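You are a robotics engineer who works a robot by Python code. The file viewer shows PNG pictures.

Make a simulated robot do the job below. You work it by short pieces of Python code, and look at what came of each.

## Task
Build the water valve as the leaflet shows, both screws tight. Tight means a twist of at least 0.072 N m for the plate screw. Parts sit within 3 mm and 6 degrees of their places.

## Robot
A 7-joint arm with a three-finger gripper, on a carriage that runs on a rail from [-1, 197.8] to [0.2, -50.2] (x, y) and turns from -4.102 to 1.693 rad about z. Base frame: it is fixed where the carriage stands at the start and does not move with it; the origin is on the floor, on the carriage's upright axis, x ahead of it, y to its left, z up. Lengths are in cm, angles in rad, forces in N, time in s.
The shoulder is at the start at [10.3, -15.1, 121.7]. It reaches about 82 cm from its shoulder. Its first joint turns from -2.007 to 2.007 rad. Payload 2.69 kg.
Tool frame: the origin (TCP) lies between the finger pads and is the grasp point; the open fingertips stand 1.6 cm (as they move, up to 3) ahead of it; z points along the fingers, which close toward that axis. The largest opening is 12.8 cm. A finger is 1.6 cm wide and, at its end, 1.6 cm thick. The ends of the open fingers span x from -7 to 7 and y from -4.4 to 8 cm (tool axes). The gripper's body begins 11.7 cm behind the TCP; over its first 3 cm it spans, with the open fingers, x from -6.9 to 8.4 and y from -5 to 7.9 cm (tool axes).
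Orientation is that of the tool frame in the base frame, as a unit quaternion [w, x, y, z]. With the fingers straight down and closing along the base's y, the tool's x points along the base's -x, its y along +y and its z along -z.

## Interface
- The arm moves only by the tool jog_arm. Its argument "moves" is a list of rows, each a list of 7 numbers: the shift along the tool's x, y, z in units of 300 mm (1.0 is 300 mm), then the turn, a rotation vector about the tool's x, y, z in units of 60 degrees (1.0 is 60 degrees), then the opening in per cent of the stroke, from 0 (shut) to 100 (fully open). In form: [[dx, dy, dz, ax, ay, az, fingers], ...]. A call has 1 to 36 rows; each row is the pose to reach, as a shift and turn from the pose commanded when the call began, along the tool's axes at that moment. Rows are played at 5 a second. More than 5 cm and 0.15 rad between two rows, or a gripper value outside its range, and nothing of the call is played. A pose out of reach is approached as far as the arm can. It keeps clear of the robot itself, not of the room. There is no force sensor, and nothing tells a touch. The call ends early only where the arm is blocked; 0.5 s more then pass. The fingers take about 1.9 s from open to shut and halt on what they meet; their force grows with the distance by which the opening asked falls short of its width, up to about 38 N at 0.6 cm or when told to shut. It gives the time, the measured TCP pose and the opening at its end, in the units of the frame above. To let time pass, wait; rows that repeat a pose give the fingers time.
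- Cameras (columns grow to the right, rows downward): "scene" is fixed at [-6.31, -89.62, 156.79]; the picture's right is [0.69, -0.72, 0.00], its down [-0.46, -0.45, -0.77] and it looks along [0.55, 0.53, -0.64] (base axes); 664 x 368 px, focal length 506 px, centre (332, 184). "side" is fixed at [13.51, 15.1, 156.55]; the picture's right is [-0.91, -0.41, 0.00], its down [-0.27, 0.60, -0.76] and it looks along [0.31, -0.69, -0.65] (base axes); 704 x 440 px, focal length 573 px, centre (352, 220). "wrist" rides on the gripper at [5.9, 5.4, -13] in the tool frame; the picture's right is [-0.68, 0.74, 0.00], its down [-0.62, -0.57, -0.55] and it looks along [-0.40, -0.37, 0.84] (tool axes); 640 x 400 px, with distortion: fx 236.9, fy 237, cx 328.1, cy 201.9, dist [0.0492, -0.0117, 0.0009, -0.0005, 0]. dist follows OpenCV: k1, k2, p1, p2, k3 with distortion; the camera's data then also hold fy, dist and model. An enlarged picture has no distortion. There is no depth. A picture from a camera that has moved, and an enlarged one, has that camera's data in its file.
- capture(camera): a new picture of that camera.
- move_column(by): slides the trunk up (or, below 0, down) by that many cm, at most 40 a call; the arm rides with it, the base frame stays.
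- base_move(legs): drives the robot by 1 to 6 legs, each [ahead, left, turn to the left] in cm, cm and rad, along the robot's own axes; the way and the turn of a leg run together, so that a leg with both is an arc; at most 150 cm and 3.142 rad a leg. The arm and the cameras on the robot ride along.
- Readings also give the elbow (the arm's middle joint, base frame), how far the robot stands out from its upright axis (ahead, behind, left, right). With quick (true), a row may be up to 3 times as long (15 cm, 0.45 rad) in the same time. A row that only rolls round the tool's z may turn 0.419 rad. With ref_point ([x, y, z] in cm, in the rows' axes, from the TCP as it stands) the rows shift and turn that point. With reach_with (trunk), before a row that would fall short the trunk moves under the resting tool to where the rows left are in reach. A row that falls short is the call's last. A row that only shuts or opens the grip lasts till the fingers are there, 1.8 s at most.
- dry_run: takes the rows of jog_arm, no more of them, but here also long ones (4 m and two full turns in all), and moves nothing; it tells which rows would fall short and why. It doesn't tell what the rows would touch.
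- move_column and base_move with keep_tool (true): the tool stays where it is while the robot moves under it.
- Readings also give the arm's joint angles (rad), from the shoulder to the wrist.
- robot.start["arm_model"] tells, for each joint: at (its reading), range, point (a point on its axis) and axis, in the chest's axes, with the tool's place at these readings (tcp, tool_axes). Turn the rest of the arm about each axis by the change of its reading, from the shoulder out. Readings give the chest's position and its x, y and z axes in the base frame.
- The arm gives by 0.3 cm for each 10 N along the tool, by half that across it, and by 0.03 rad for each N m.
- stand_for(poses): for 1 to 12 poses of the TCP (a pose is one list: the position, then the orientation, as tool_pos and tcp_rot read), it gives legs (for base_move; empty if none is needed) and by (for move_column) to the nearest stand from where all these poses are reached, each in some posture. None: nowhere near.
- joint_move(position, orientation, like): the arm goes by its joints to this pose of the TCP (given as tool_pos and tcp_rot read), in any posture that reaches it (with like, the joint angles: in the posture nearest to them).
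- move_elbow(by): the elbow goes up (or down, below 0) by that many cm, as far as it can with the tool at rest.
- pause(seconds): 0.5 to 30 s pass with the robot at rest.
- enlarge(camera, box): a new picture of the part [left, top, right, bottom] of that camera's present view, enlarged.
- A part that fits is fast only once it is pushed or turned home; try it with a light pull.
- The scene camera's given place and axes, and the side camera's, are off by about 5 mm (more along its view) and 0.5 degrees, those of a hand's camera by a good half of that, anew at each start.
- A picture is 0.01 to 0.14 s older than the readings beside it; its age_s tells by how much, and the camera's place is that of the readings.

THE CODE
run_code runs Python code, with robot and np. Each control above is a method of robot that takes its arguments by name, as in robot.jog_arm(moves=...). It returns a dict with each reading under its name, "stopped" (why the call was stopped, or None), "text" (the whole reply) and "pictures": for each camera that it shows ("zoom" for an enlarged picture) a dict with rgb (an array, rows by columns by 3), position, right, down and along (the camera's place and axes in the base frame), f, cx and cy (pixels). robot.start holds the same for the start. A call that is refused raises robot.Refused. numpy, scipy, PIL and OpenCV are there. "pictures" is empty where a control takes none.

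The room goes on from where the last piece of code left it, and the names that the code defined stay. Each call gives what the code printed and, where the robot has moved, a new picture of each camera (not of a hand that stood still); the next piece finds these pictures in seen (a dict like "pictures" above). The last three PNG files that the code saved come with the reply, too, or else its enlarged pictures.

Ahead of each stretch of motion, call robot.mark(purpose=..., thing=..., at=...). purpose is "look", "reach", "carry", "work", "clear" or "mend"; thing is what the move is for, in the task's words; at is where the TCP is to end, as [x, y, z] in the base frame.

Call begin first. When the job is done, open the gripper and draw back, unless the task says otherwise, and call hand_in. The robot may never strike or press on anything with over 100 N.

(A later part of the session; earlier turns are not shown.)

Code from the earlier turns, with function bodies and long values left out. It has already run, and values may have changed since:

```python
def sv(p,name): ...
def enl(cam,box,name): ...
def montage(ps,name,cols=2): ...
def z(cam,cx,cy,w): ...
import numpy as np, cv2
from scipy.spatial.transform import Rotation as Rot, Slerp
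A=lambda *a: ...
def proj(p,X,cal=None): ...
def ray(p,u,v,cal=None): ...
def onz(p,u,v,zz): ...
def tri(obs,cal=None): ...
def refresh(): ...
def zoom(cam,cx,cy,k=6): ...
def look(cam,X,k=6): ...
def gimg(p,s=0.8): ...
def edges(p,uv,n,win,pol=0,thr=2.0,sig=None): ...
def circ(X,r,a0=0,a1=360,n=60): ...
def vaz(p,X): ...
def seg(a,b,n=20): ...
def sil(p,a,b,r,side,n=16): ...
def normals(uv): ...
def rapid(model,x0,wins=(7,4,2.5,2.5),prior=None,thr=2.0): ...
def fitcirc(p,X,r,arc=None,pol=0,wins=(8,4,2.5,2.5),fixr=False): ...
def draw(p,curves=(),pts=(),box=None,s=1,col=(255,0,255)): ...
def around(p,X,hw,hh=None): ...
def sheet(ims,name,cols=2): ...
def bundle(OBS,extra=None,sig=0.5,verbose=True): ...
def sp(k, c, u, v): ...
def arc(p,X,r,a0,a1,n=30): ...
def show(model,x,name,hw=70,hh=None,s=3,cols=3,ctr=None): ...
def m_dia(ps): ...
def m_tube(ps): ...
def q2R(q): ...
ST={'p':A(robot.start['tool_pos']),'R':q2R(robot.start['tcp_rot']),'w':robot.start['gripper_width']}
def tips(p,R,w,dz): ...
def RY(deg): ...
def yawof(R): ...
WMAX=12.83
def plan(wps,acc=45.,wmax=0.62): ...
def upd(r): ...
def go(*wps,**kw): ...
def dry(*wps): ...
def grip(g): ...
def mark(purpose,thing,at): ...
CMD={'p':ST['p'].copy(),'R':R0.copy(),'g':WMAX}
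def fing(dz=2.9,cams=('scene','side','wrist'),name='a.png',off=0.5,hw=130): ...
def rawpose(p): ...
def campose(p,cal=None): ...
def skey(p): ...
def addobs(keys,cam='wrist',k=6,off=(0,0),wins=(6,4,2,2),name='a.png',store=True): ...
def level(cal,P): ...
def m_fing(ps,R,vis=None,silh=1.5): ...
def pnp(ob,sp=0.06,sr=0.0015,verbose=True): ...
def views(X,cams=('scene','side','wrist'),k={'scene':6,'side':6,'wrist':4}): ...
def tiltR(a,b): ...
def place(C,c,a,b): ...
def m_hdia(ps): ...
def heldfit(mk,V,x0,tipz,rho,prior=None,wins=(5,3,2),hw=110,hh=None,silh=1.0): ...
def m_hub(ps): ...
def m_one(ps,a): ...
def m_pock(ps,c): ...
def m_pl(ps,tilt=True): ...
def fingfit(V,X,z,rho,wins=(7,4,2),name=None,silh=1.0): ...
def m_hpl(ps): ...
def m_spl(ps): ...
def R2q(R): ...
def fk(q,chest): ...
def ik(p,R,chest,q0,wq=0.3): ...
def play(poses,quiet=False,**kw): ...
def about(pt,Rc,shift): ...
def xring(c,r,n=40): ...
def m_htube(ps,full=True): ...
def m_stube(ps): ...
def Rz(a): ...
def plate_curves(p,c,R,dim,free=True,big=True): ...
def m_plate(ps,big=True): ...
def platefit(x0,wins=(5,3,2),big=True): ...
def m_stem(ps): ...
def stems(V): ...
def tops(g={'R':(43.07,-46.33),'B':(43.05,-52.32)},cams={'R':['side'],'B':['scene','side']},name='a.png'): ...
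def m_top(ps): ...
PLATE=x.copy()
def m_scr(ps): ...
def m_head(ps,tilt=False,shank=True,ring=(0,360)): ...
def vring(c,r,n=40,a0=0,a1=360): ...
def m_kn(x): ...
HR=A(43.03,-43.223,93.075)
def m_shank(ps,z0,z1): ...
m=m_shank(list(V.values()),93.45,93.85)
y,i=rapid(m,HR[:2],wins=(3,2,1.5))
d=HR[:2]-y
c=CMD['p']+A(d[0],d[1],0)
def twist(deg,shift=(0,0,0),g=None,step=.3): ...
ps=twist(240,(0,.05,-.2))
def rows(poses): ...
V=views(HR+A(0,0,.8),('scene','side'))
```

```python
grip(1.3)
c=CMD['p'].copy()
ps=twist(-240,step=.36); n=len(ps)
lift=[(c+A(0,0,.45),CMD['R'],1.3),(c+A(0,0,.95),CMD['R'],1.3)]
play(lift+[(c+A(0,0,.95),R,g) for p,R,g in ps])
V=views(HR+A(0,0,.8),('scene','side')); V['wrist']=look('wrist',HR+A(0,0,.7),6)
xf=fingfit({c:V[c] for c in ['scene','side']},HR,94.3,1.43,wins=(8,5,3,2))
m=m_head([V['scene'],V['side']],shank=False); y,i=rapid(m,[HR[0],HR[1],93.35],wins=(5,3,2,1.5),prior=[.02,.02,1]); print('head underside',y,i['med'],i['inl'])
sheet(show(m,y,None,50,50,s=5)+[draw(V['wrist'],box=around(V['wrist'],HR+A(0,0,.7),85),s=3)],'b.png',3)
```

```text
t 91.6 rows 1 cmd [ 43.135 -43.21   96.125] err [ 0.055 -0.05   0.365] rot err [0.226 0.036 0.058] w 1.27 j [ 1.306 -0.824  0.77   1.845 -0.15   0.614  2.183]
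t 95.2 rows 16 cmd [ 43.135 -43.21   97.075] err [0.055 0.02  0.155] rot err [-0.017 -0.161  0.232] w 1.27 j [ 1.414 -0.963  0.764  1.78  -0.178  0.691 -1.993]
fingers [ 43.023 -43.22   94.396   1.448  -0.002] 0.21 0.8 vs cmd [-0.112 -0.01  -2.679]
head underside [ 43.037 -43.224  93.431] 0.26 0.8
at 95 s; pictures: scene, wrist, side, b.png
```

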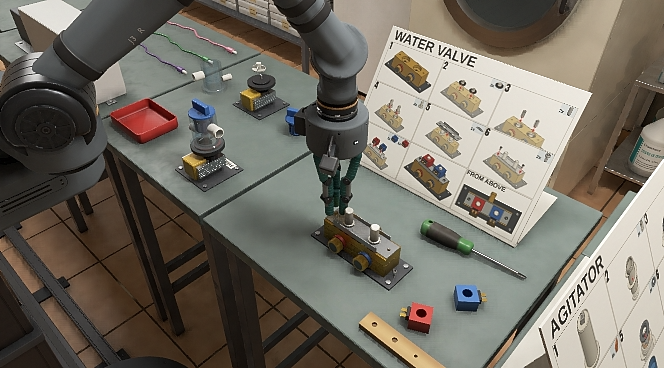

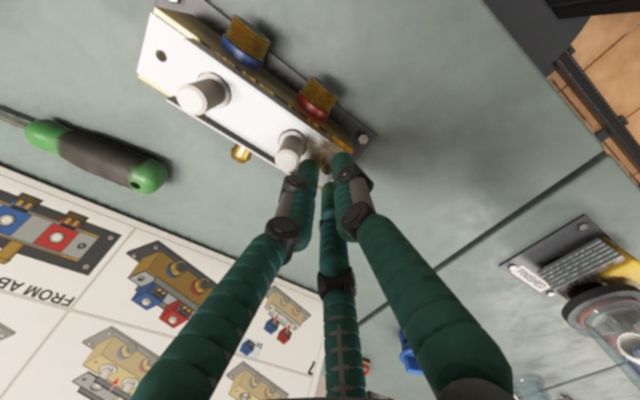

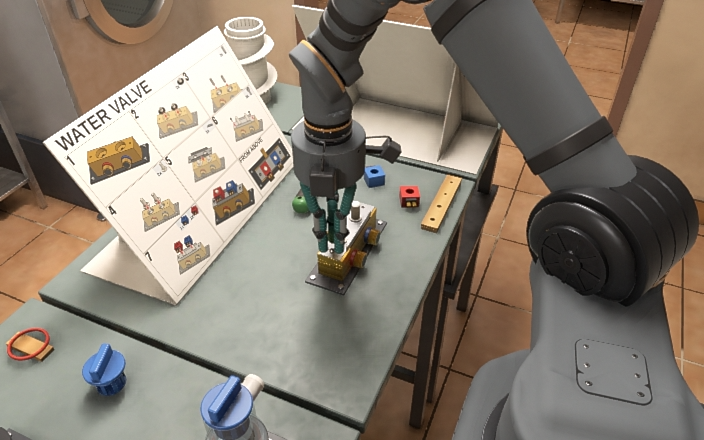

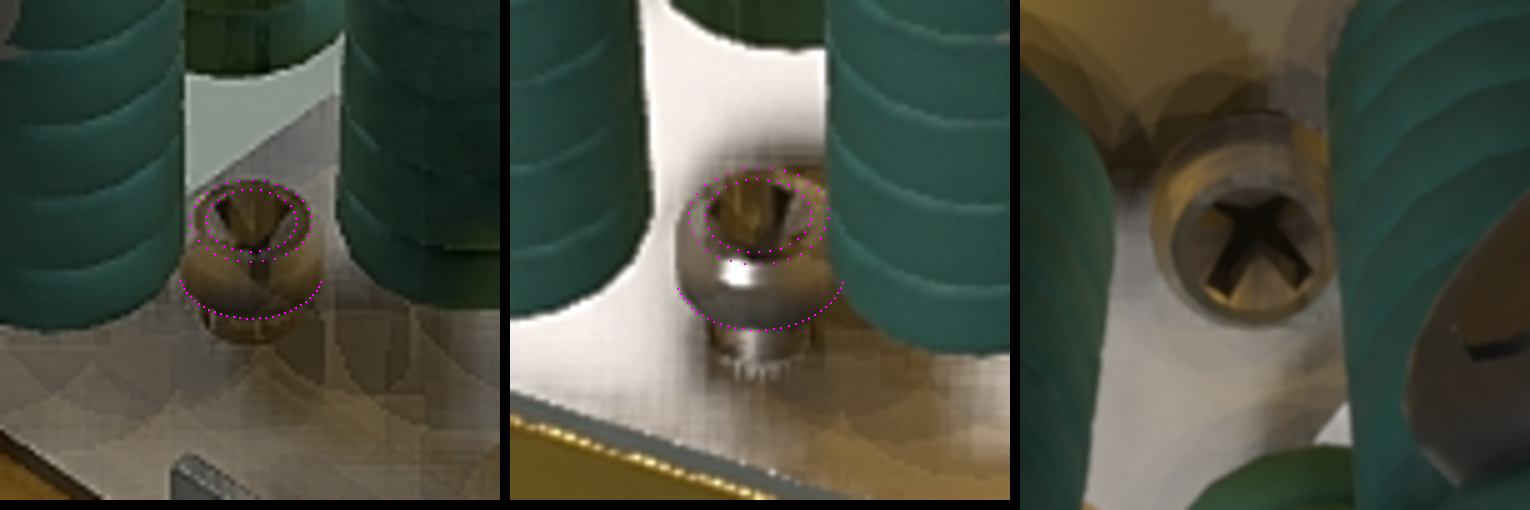

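```python
ps=plan([dict(p=CMD['p']+A(0.01,0,-.88),v=3)])
play(ps+[(ps[-1][0],ps[-1][1],.45)])
V=views(HR+A(0,0,.8),('scene','side'))
xf=fingfit(V,HR,93.56,1.2,name='a.png',wins=(8,5,3,2))
assert ST['w']>.7
play(twist(240,(0,0,-.25)))
V=views(HR+A(0,0,.8),('scene','side'))
xf=fingfit(V,HR,93.4,1.2,name='a.png',wins=(8,5,3,2))
sheet([draw(p,[circ(HR,.303)],box=around(p,HR+A(0,0,.6),60,60),s=5) for p in V.values()],'b.png')
```

```text
t 96.6 rows 3 cmd [ 43.145 -43.21   96.195] err [ 0.085 -0.14   0.155] rot err [ 0.    0.   -0.09] w 0.89 j [ 1.449 -1.007  0.801  1.752 -0.175  0.682 -1.977]
fingers [ 43.042 -43.22   93.535   1.217  -0.001] 0.2 0.69 vs cmd [-0.103 -0.01  -2.66 ]
t 100.2 rows 16 cmd [ 43.145 -43.21   95.945] err [ 0.165 -0.05   0.295] rot err [ 0.113  0.018 -0.281] w 0.89 j [ 1.33  -0.857  0.773  1.831 -0.157  0.623  2.196]
fingers [ 43.04  -43.224  93.479   1.205   0.001] 0.21 0.69 vs cmd [-0.105 -0.014 -2.466]
at 100 s; pictures: scene, wrist, side, a.png, b.png
```

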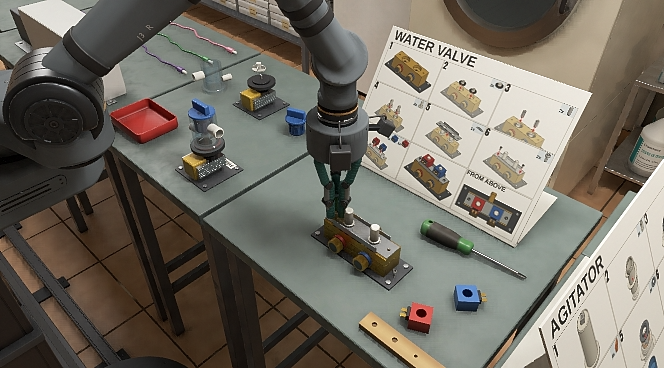

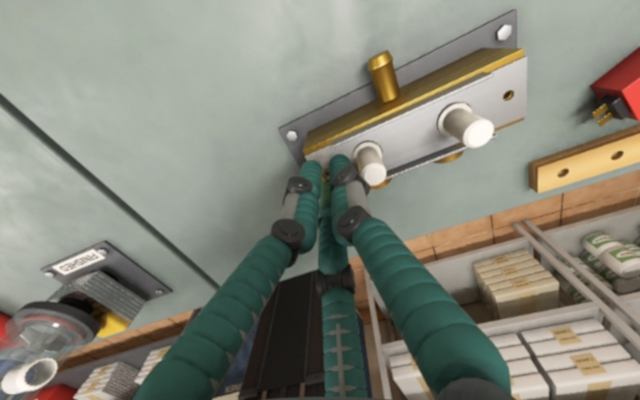

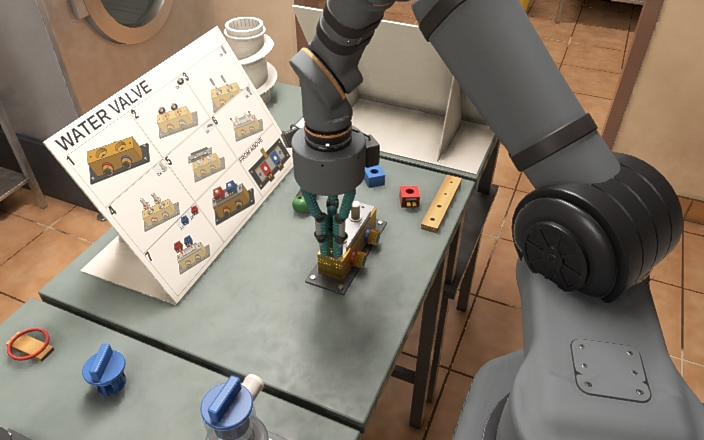

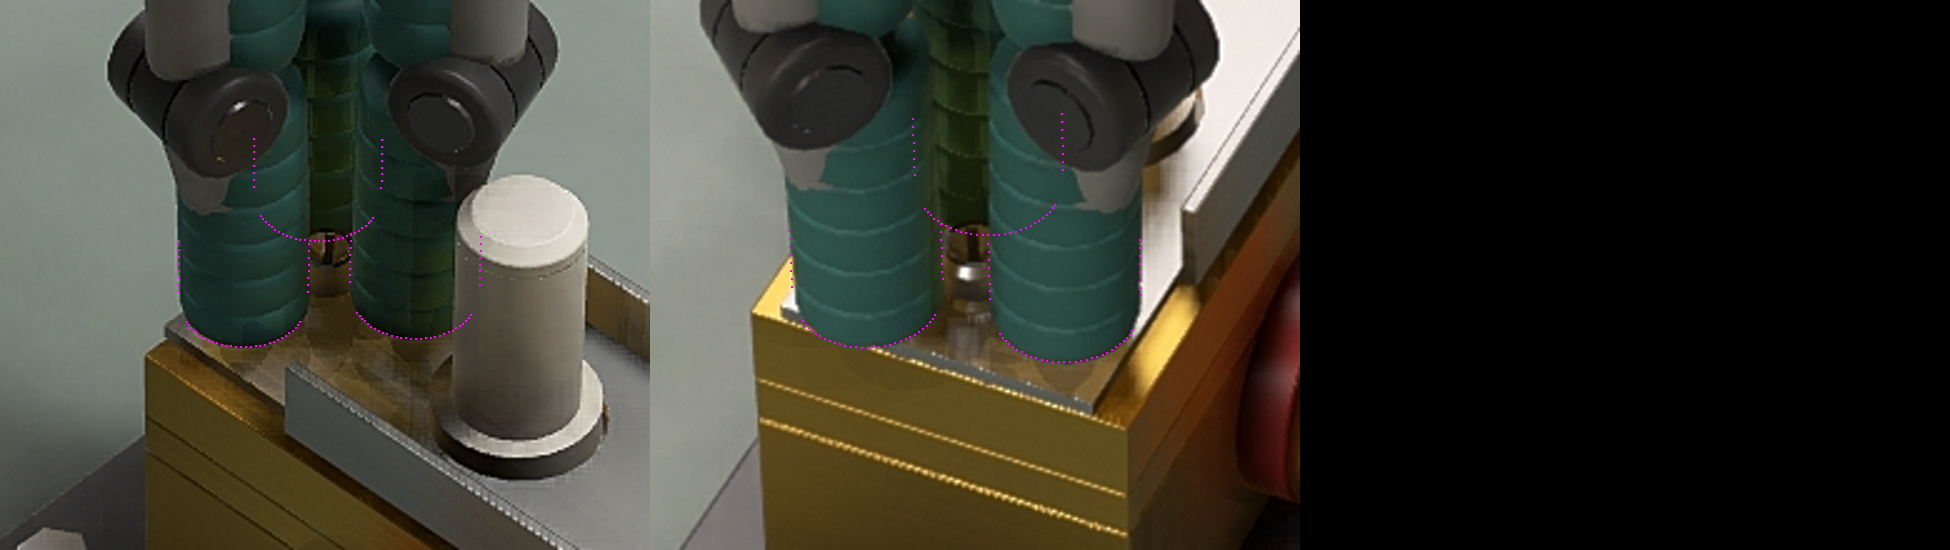

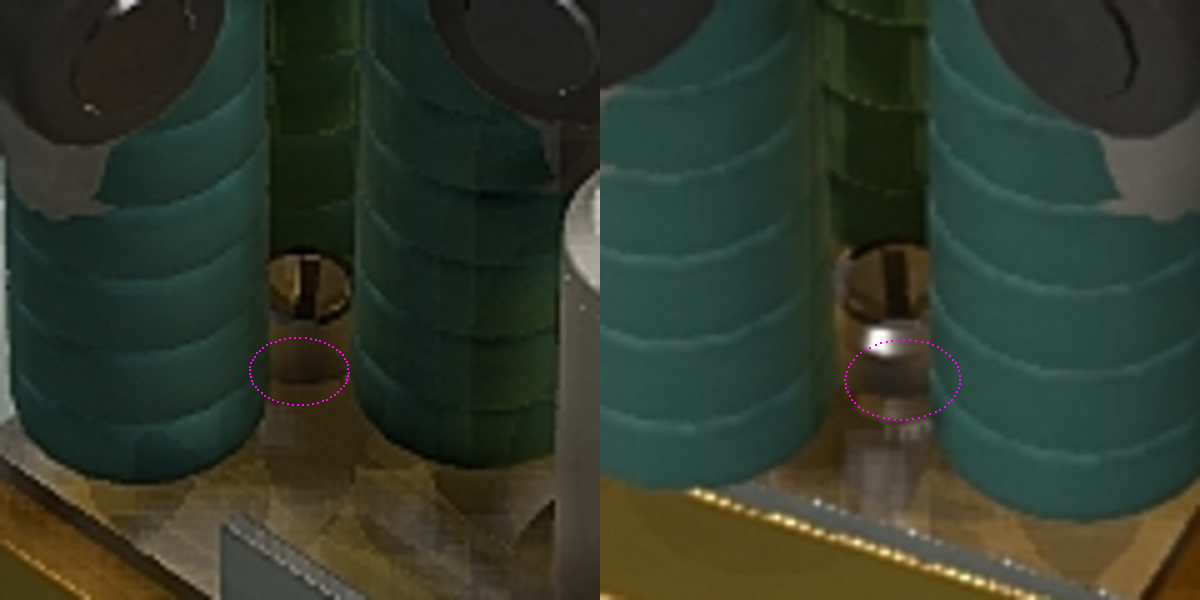

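```python
def ease(N,ra):
    u=np.arange(1,N+1)/N
    return np.where(u<ra,u*u/(2*ra),np.where(u>1-ra,1-ra-(1-u)**2/(2*ra),u-ra/2))/(1-ra)
def rewind(deg,zend,g=1.3,lift=.9,xy=None):
    """open, rise over the wall ends, unwind, come down again"""
    c=CMD['p'].copy(); e=c.copy(); e[2]=zend
    if xy is not None: e[:2]=xy
    top=max(c[2],zend)+lift; N=int(np.ceil(np.radians(deg)/.38))+2; s=ease(N,2./N); ps=[(c,CMD['R'],g),(A(c[0],c[1],c[2]+.55*(top-c[2])),CMD['R'],g)]
    for k in s: ps.append((A(*(c[:2]+(e[:2]-c[:2])*k),top),Rz(np.radians(deg)*k)@CMD['R'],g))
    R=ps[-1][1]
    return ps+[(A(e[0],e[1],top+(zend-top)*k),R,g) for k in (.35,.8,1)]
def headz(H,z0,cams=('scene','side'),name='b.png',ring=(0,360)):
    V=views(H+A(0,0,.8),cams); m=m_head(list(V.values()),shank=False,ring=ring); y,i=rapid(m,[H[0],H[1],z0],wins=(3,2,1.5),prior=[.02,.02,1]); print('head underside',y,i['med'],i['inl'])
    ims=show(m,y,None,45,45,s=5); pw=look('wrist',H+A(0,0,.6),6); sheet(ims+[draw(pw,box=around(pw,H+A(0,0,.6),75),s=3)],name,3); return y
u=93.375-.009
play(twist(40,(0,0,.22)))
ps=rewind(302,u+.13+2.66)
play(ps)
V=views(HR+A(0,0,.8),('scene','side')); xf=fingfit(V,HR,u+.07,1.44,name='a.png',wins=(6,4,2))
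y=headz(HR,u)
```

```text
t 101.9 rows 5 cmd [ 43.145 -43.21   96.165] err [ 0.165 -0.05   0.075] rot err [-0.022 -0.112 -0.013] w 0.89 j [ 1.276 -0.787  0.757  1.869 -0.148  0.597  2.882]
t 106.8 rows 21 cmd [ 43.145 -43.21   96.156] err [0.095 0.07  0.264] rot err [-0.088  0.074 -0.183] w 1.29 j [ 1.464 -1.028  0.81   1.738 -0.182  0.691 -2.356]
fingers [ 43.004 -43.201  93.537   1.452  -0.   ] 0.24 0.74 vs cmd [-0.14   0.009 -2.619]
head underside [ 43.031 -43.22   93.372] 0.31 0.66
at 107 s; pictures: scene, wrist, side, a.png, b.png
```

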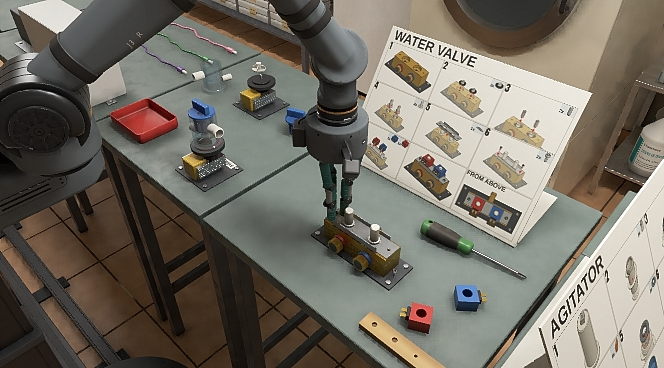

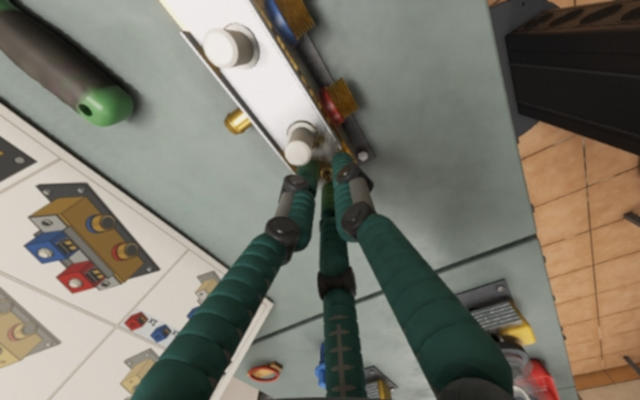

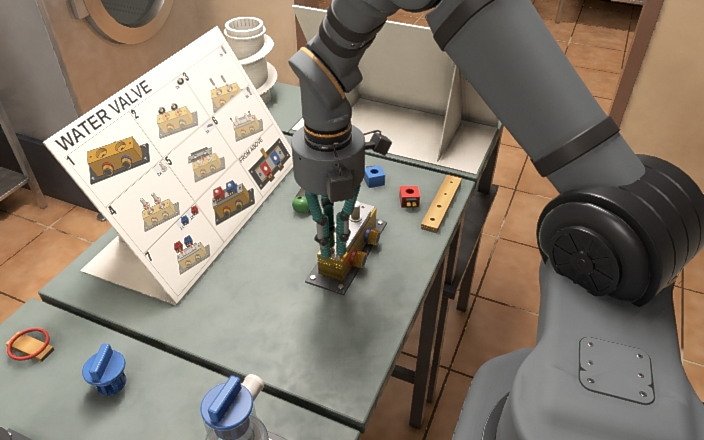

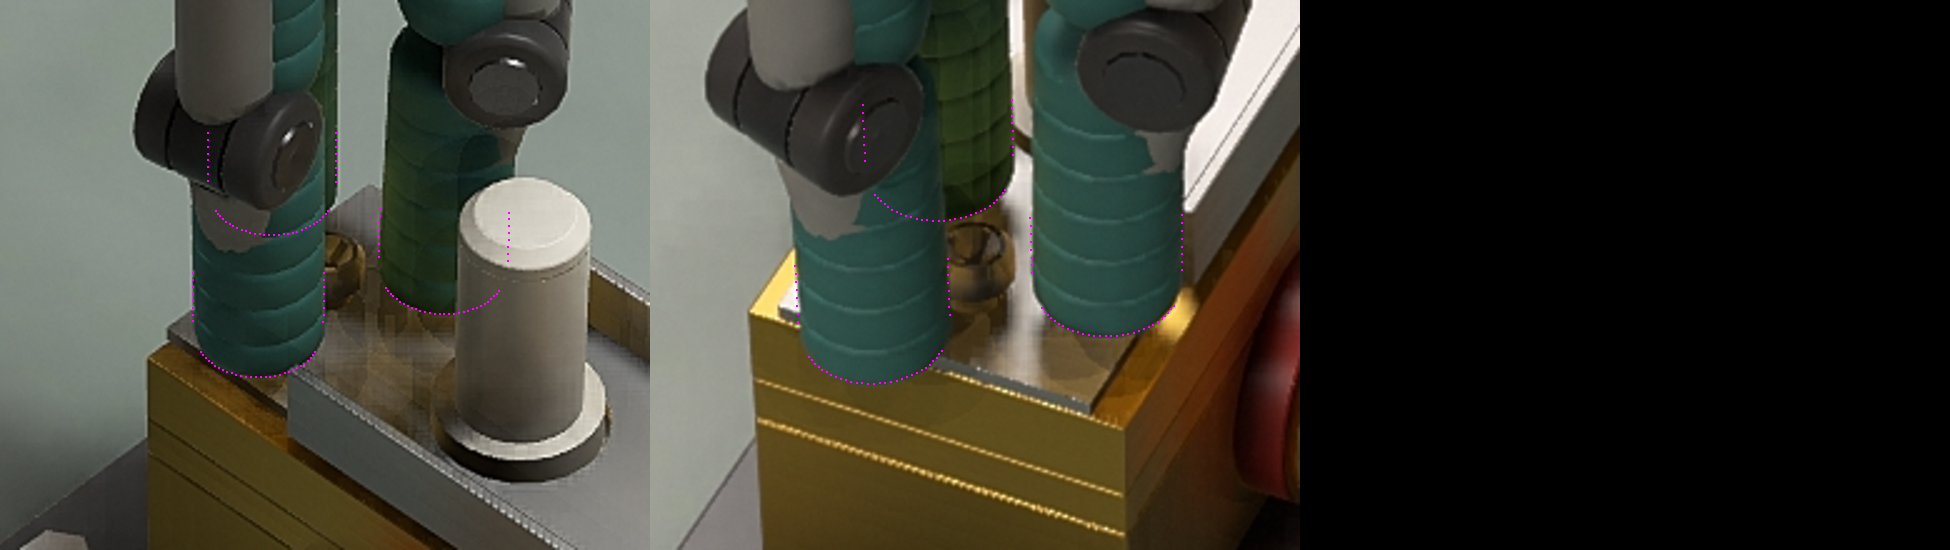

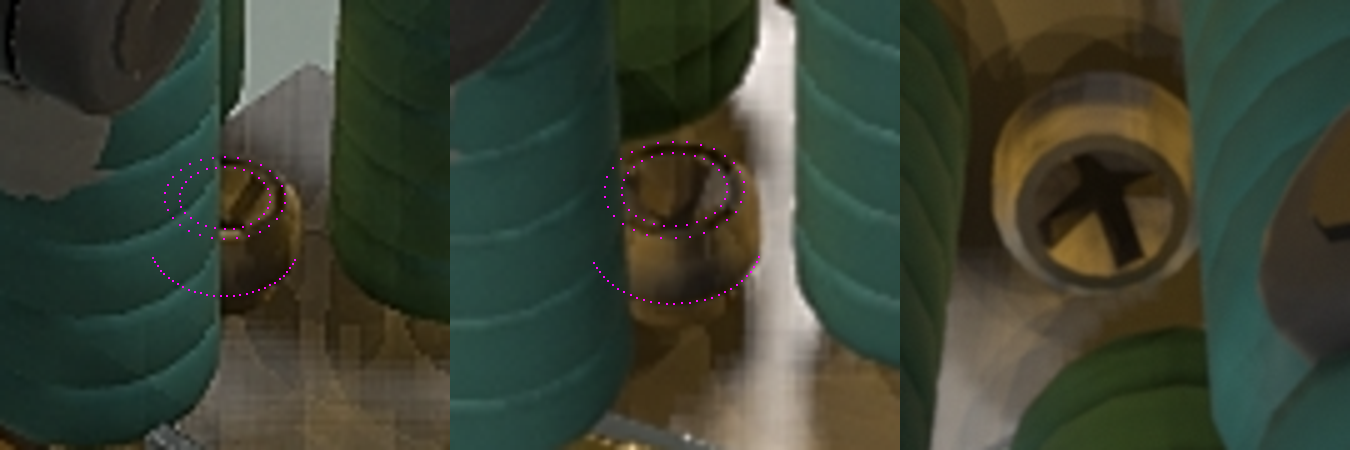

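```python
def stroke(deg=302,dz0=0,g=.45,dz=-.09):
    c=CMD['p']+A(0,0,dz0); R=CMD['R']
    pre=[(c,R,CMD['g'])] if dz0 else []
    N=int(np.ceil(np.radians(deg)/.34))+2; s=ease(N,2./N)
    return pre+[(c,R,g)]+[(c+A(0,0,dz*k),Rz(-np.radians(deg)*k)@R,g) for k in s]
u=y[2]
play(stroke(dz0=-.08)); u-=.067
play(rewind(302,u+.13+2.58,xy=CMD['p'][:2]+A(.01,-.01)))
V=views(HR+A(0,0,.8),('scene','side')); xf=fingfit(V,HR,u+.07,1.44,wins=(6,4,2))
y=headz(HR,u,name='a.png'); assert abs(y[2]-u)<.03 and xf[2]<u+.13
u=y[2]
play(stroke()); u-=.067
play(rewind(302,u+.15+2.58))
V=views(HR+A(0,0,.8),('scene','side')); xf=fingfit(V,HR,u+.09,1.44,wins=(6,4,2))
y=headz(HR,u)
```

```text
t 112.1 rows 20 cmd [ 43.145 -43.21   95.986] err [0.125 0.03  0.194] rot err [-0.247 -0.069 -0.148] w 0.87 j [ 1.304 -0.829  0.77   1.852 -0.161  0.602  2.902]
t 116.8 rows 21 cmd [ 43.155 -43.22   96.015] err [ 0.015 -0.1    0.085] rot err [ 0.309  0.19  -0.022] w 1.29 j [ 1.436 -0.99   0.803  1.754 -0.173  0.684 -2.372]
fingers [ 43.028 -43.233  93.276   1.45   -0.001] 0.26 0.72 vs cmd [-0.127 -0.013 -2.739]
head underside [ 43.036 -43.22   93.305] 0.41 0.62
t 121.4 rows 19 cmd [ 43.155 -43.22   95.925] err [ 0.195 -0.03   0.165] rot err [ 0.069 -0.247 -0.013] w 0.87 j [ 1.312 -0.833  0.766  1.852 -0.148  0.602  2.889]
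t 126.1 rows 21 cmd [ 43.155 -43.22   95.968] err [ 0.065 -0.05   0.122] rot err [ 0.088 -0.074  0.139] w 1.27 j [ 1.47  -1.033  0.817  1.735 -0.173  0.682 -2.365]
fingers [ 43.072 -43.209  93.258   1.449  -0.005] 0.29 0.71 vs cmd [-0.083  0.011 -2.709]
head underside [ 43.029 -43.223  93.242] 0.37 0.67
at 126 s; pictures: scene, wrist, side, a.png, b.png
```

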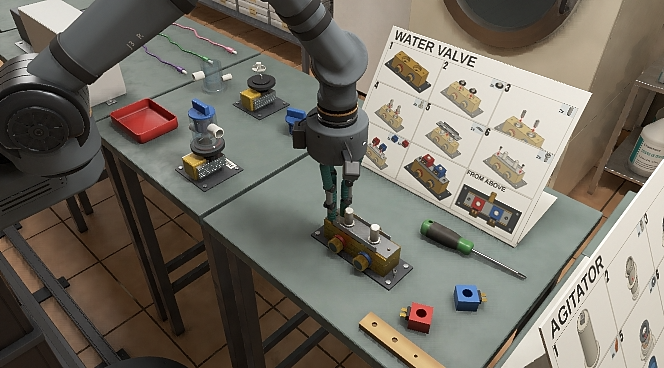

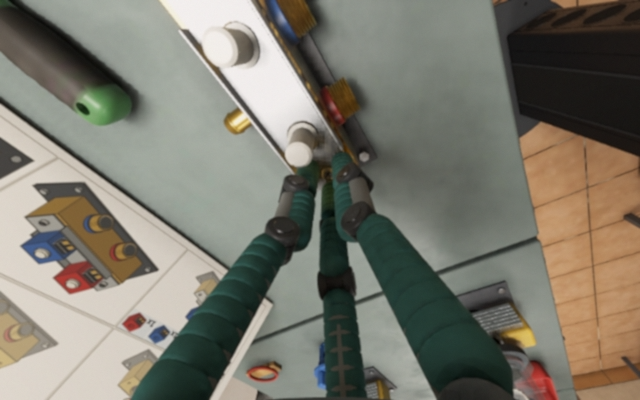

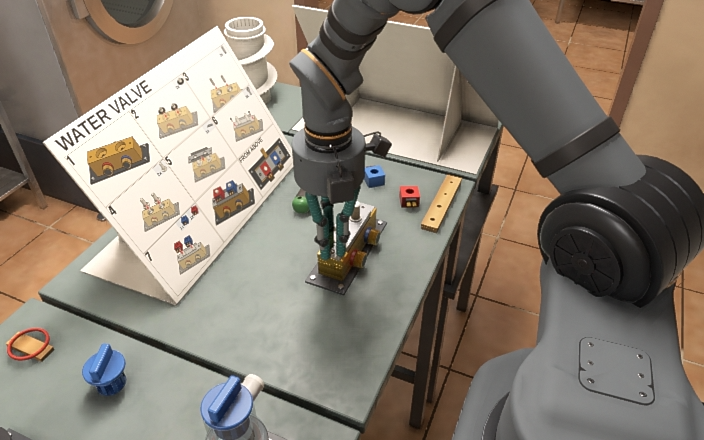

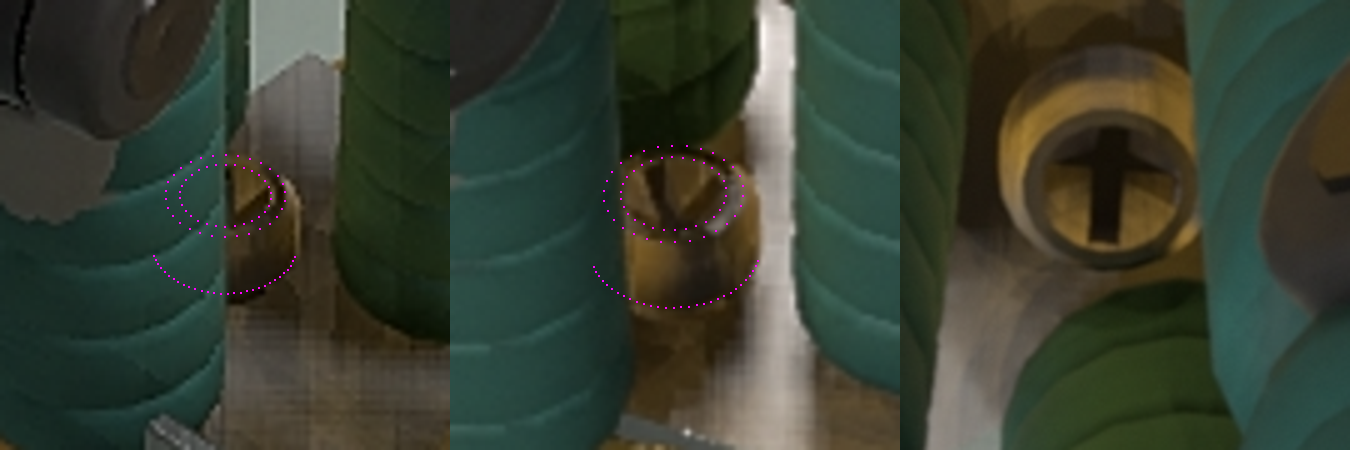

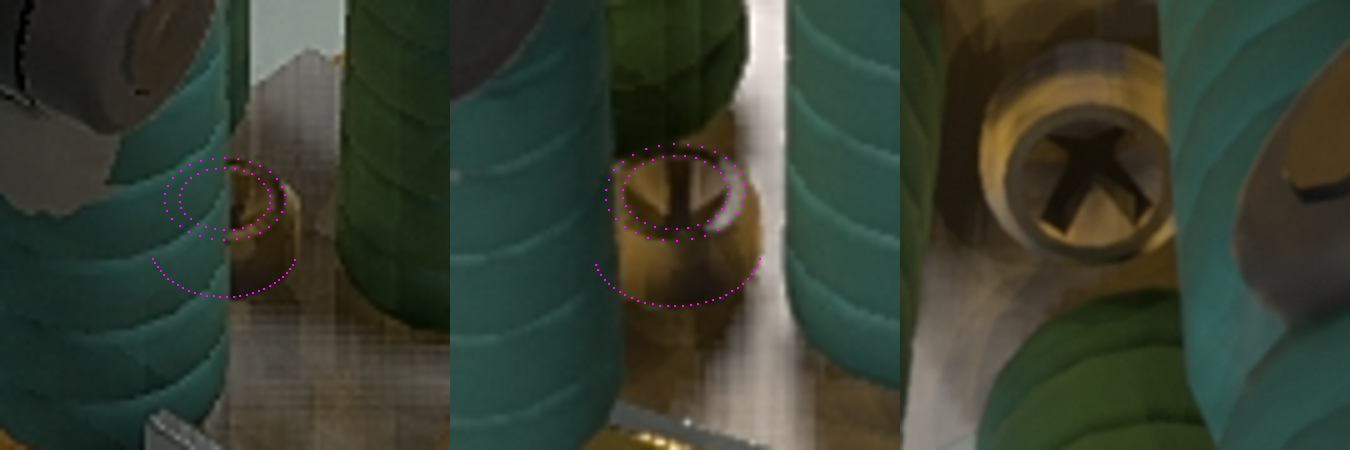

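```python
u=y[2]
play(stroke(dz=-.04)); u-=.067
play(rewind(302,96.0))
V=views(HR+A(0,0,.8),('scene','side')); xf=fingfit(V,HR,93.28,1.44,wins=(6,4,2))
y=headz(HR,u,name='a.png'); assert abs(y[2]-u)<.03 and xf[2]<93.36
u=y[2]
play(stroke(dz0=min(0,93.28-xf[2]),dz=-.05)); u-=.067
play(rewind(302,95.99))
V=views(HR+A(0,0,.8),('scene','side')); xf=fingfit(V,HR,93.28,1.44,wins=(6,4,2))
y=headz(HR,u)
x,V=platefit(PLATE,big=False,wins=(3,2))
```

```text
t 130.8 rows 19 cmd [ 43.155 -43.22   95.928] err [ 0.045 -0.03   0.162] rot err [-0.113  0.022 -0.148] w 0.88 j [ 1.344 -0.876  0.787  1.826 -0.159  0.613  2.906]
t 135.5 rows 21 cmd [ 43.155 -43.22   96.   ] err [ 0.045 -0.08   0.12 ] rot err [ 0.249 -0.06   0.139] w 1.29 j [ 1.468 -1.028  0.817  1.737 -0.169  0.682 -2.368]
fingers [ 43.05  -43.213  93.273   1.451  -0.002] 0.25 0.73 vs cmd [-0.105  0.007 -2.727]
head underside [ 43.027 -43.23   93.172] 0.46 0.63
t 140.6 rows 19 cmd [ 43.155 -43.22   95.95 ] err [-0.085 -0.19   0.07 ] rot err [0.472 0.025 0.324] w 0.87 j [ 1.33  -0.853  0.78   1.829 -0.148  0.621  2.876]
t 145.4 rows 21 cmd [ 43.155 -43.22   95.99 ] err [ 0.065 -0.02   0.22 ] rot err [ 0.249 -0.06   0.301] w 1.28 j [ 1.456 -1.012  0.806  1.745 -0.171  0.684 -2.374]
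fingers [ 43.04  -43.184  93.378   1.453  -0.004] 0.22 0.75 vs cmd [-0.115  0.036 -2.612]
head underside [ 43.033 -43.222  93.102] 0.41 0.65
plate [ 43.041 -49.411  93.078] [ 0.123 -0.141  0.158] 0.32 0.67
 big holes [ 43.033 -46.411  93.085] [ 43.049 -52.411  93.072]
 screw holes off [-0.005  0.012  0.267] [-0.024  0.011  0.241]
at 145 s; pictures: scene, wrist, side, b.png, a.png
```

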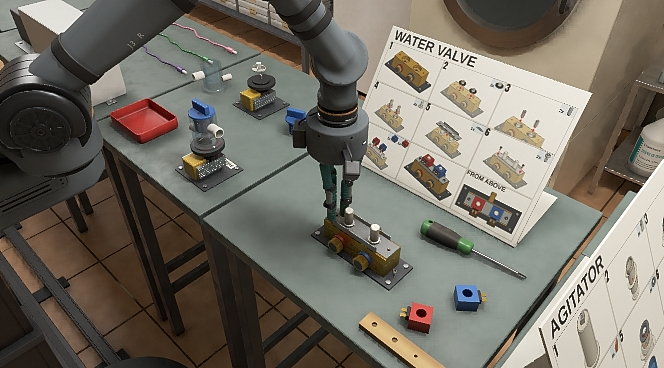

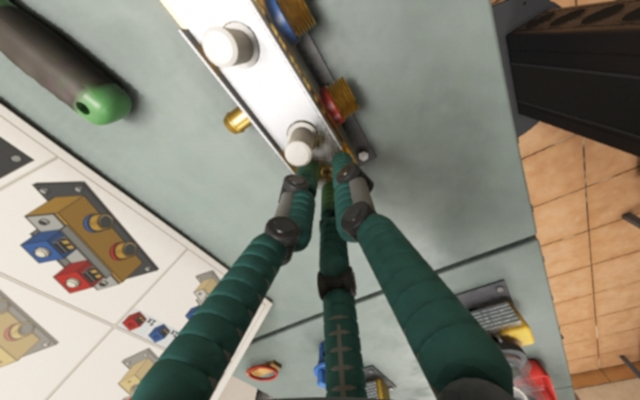

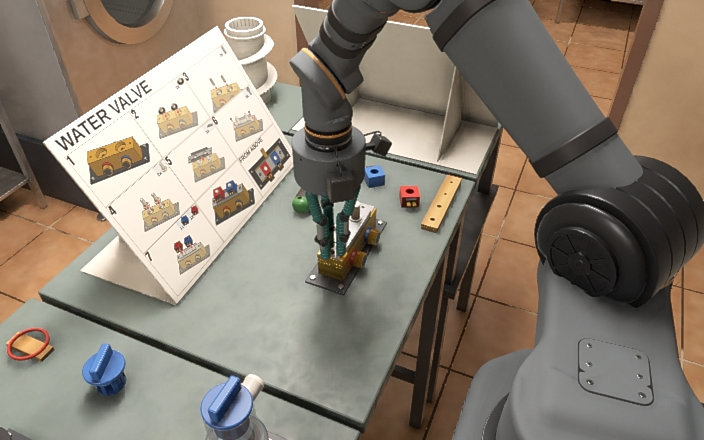

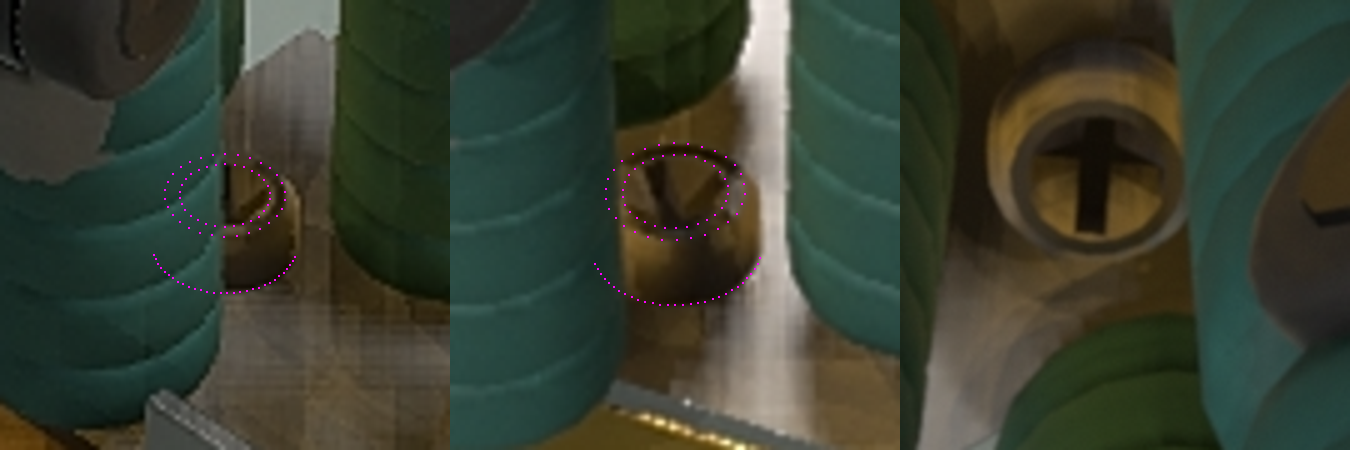

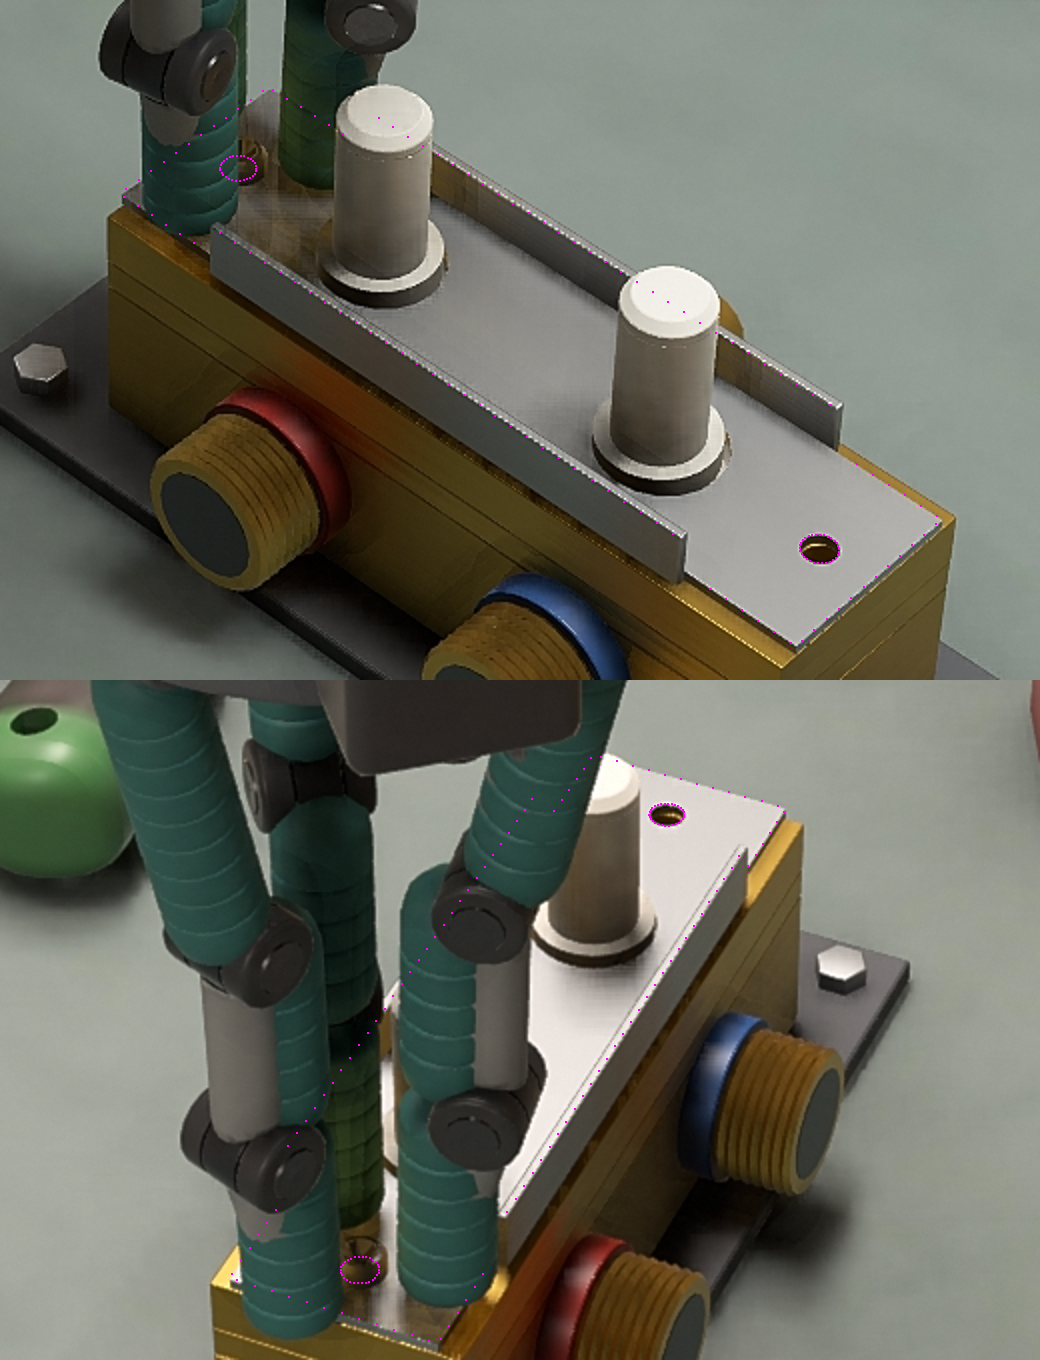

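```python
ps=stroke(142,dz0=-.1,dz=-.03)
play(ps[:2]); W0=look('wrist',HR+A(0,0,.4),6); J0=ST['j'].copy()
play(ps[2:]); W1=look('wrist',HR+A(0,0,.4),6)
V=views(HR+A(0,0,.8),('scene','side')); xf=fingfit(V,HR,93.3,1.2,wins=(6,4,2))
x,V=platefit(PLATE,big=False,wins=(3,2))
sheet([draw(p,box=around(p,HR+A(0,0,.4),75),s=4) for p in (W0,W1)],'b.png')
```

```text
t 146.7 rows 2 cmd [ 43.155 -43.22   95.89 ] err [ 0.105 -0.08   0.21 ] rot err [0.162 0.014 0.227] w 0.89 j [ 1.456 -1.012  0.81   1.744 -0.171  0.682 -2.372]
t 149.1 rows 10 cmd [ 43.155 -43.22   95.86 ] err [ 0.115 -0.06   0.2  ] rot err [-0.025  0.255 -0.091] w 0.86 j [ 1.407 -0.958  0.801  1.777 -0.173  0.656  0.12 ]
fingers [ 43.037 -43.207  93.291   1.183  -0.003] 0.24 0.67 vs cmd [-0.117  0.013 -2.569]
plate [ 43.043 -49.414  93.078] [ 0.117 -0.152  0.139] 0.26 0.7
 big holes [ 43.035 -46.414  93.084] [ 43.05  -52.414  93.072]
 screw holes off [-0.001  0.01   0.266] [-0.025  0.008  0.24 ]
at 149 s; pictures: scene, wrist, side, a.png, b.png
```

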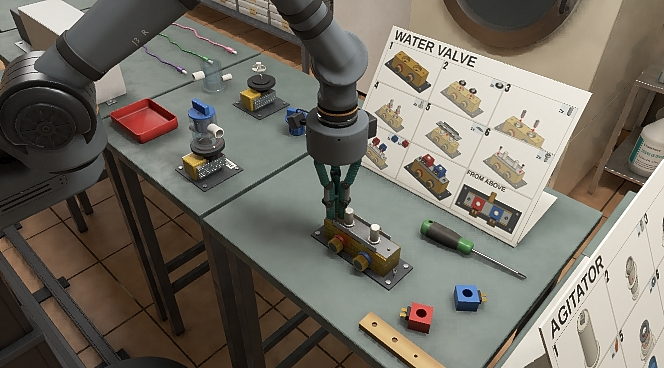

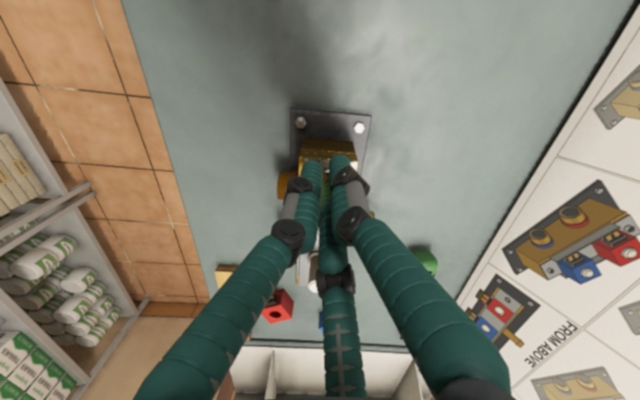

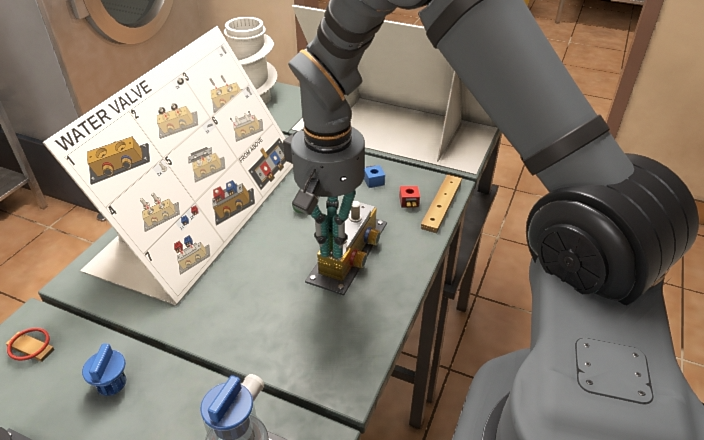

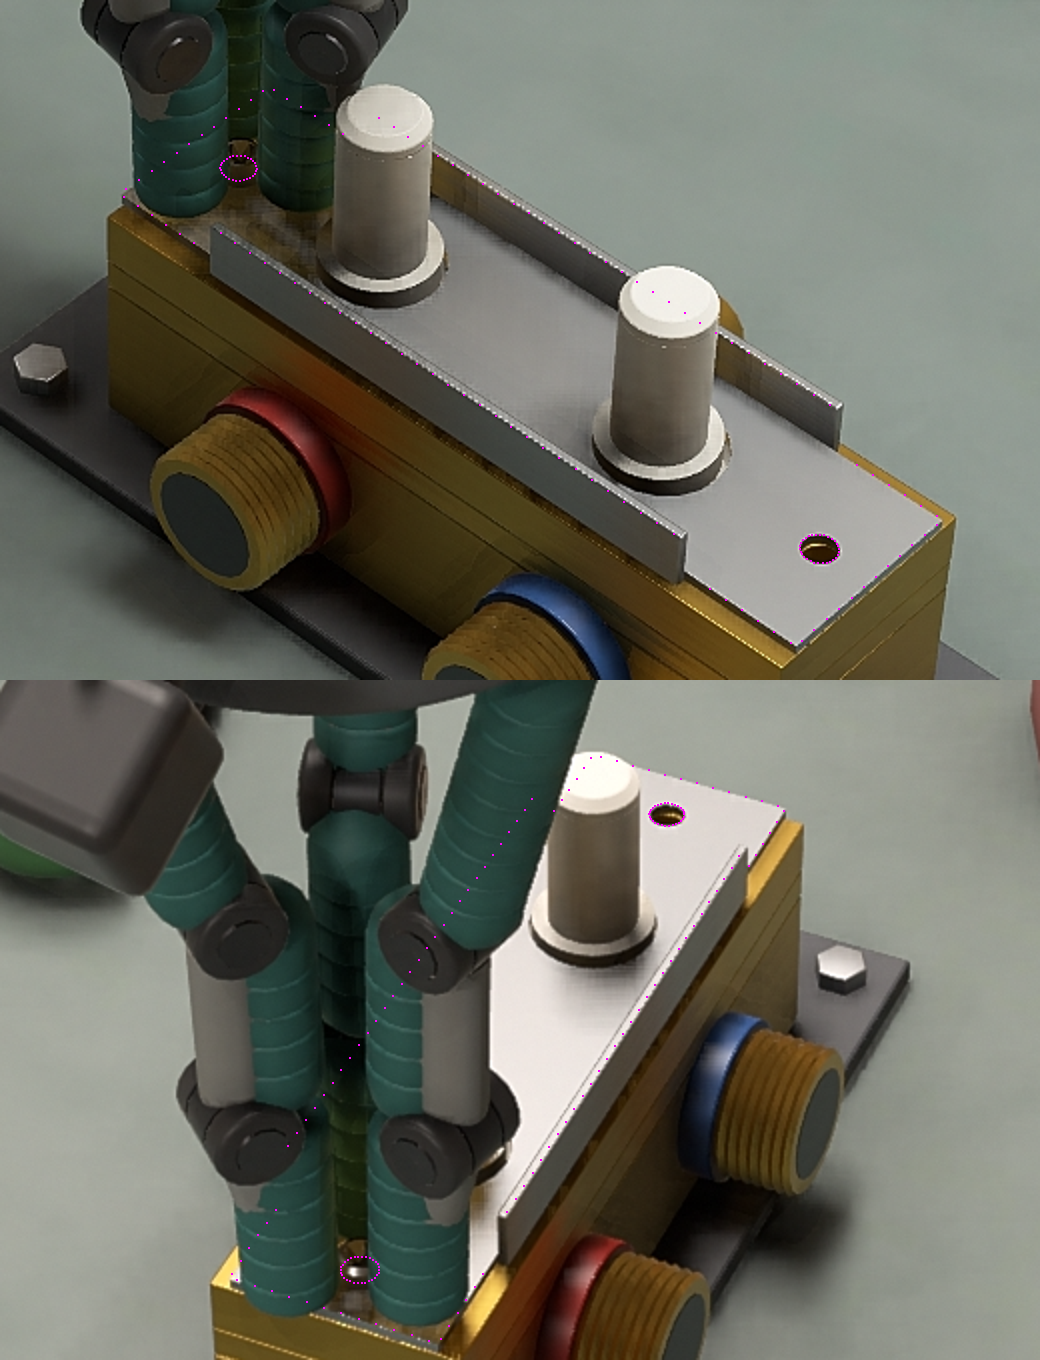

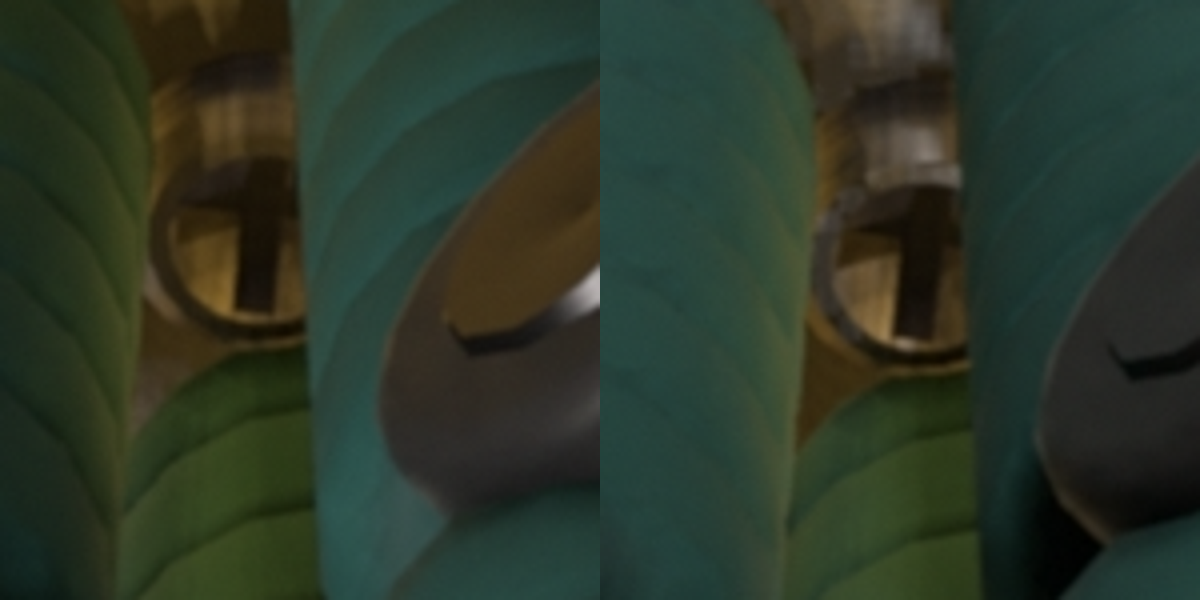

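```python
play(twist(70,(0,0,-.015))); W2=look('wrist',HR+A(0,0,.4),6)
x,V=platefit(PLATE,big=False,wins=(4,3,2))
sheet([draw(p,box=around(p,HR+A(0,0,.4),75),s=4) for p in (W1,W2)],'b.png')
```

```text
t 150.7 rows 7 cmd [ 43.155 -43.22   95.845] err [0.055 0.05  0.265] rot err [ 0.223 -0.126  0.143] w 0.86 j [ 1.381 -0.92   0.792  1.799 -0.155  0.639  1.323]
plate [ 43.009 -49.4    93.19 ] [0.286 0.205 1.012] 0.25 0.65
 big holes [ 42.956 -46.401  93.205] [ 43.062 -52.4    93.175]
 screw holes off [-0.129  0.022  0.396] [0.036 0.023 0.334]
at 151 s; pictures: scene, wrist, side, a.png, b.png
```

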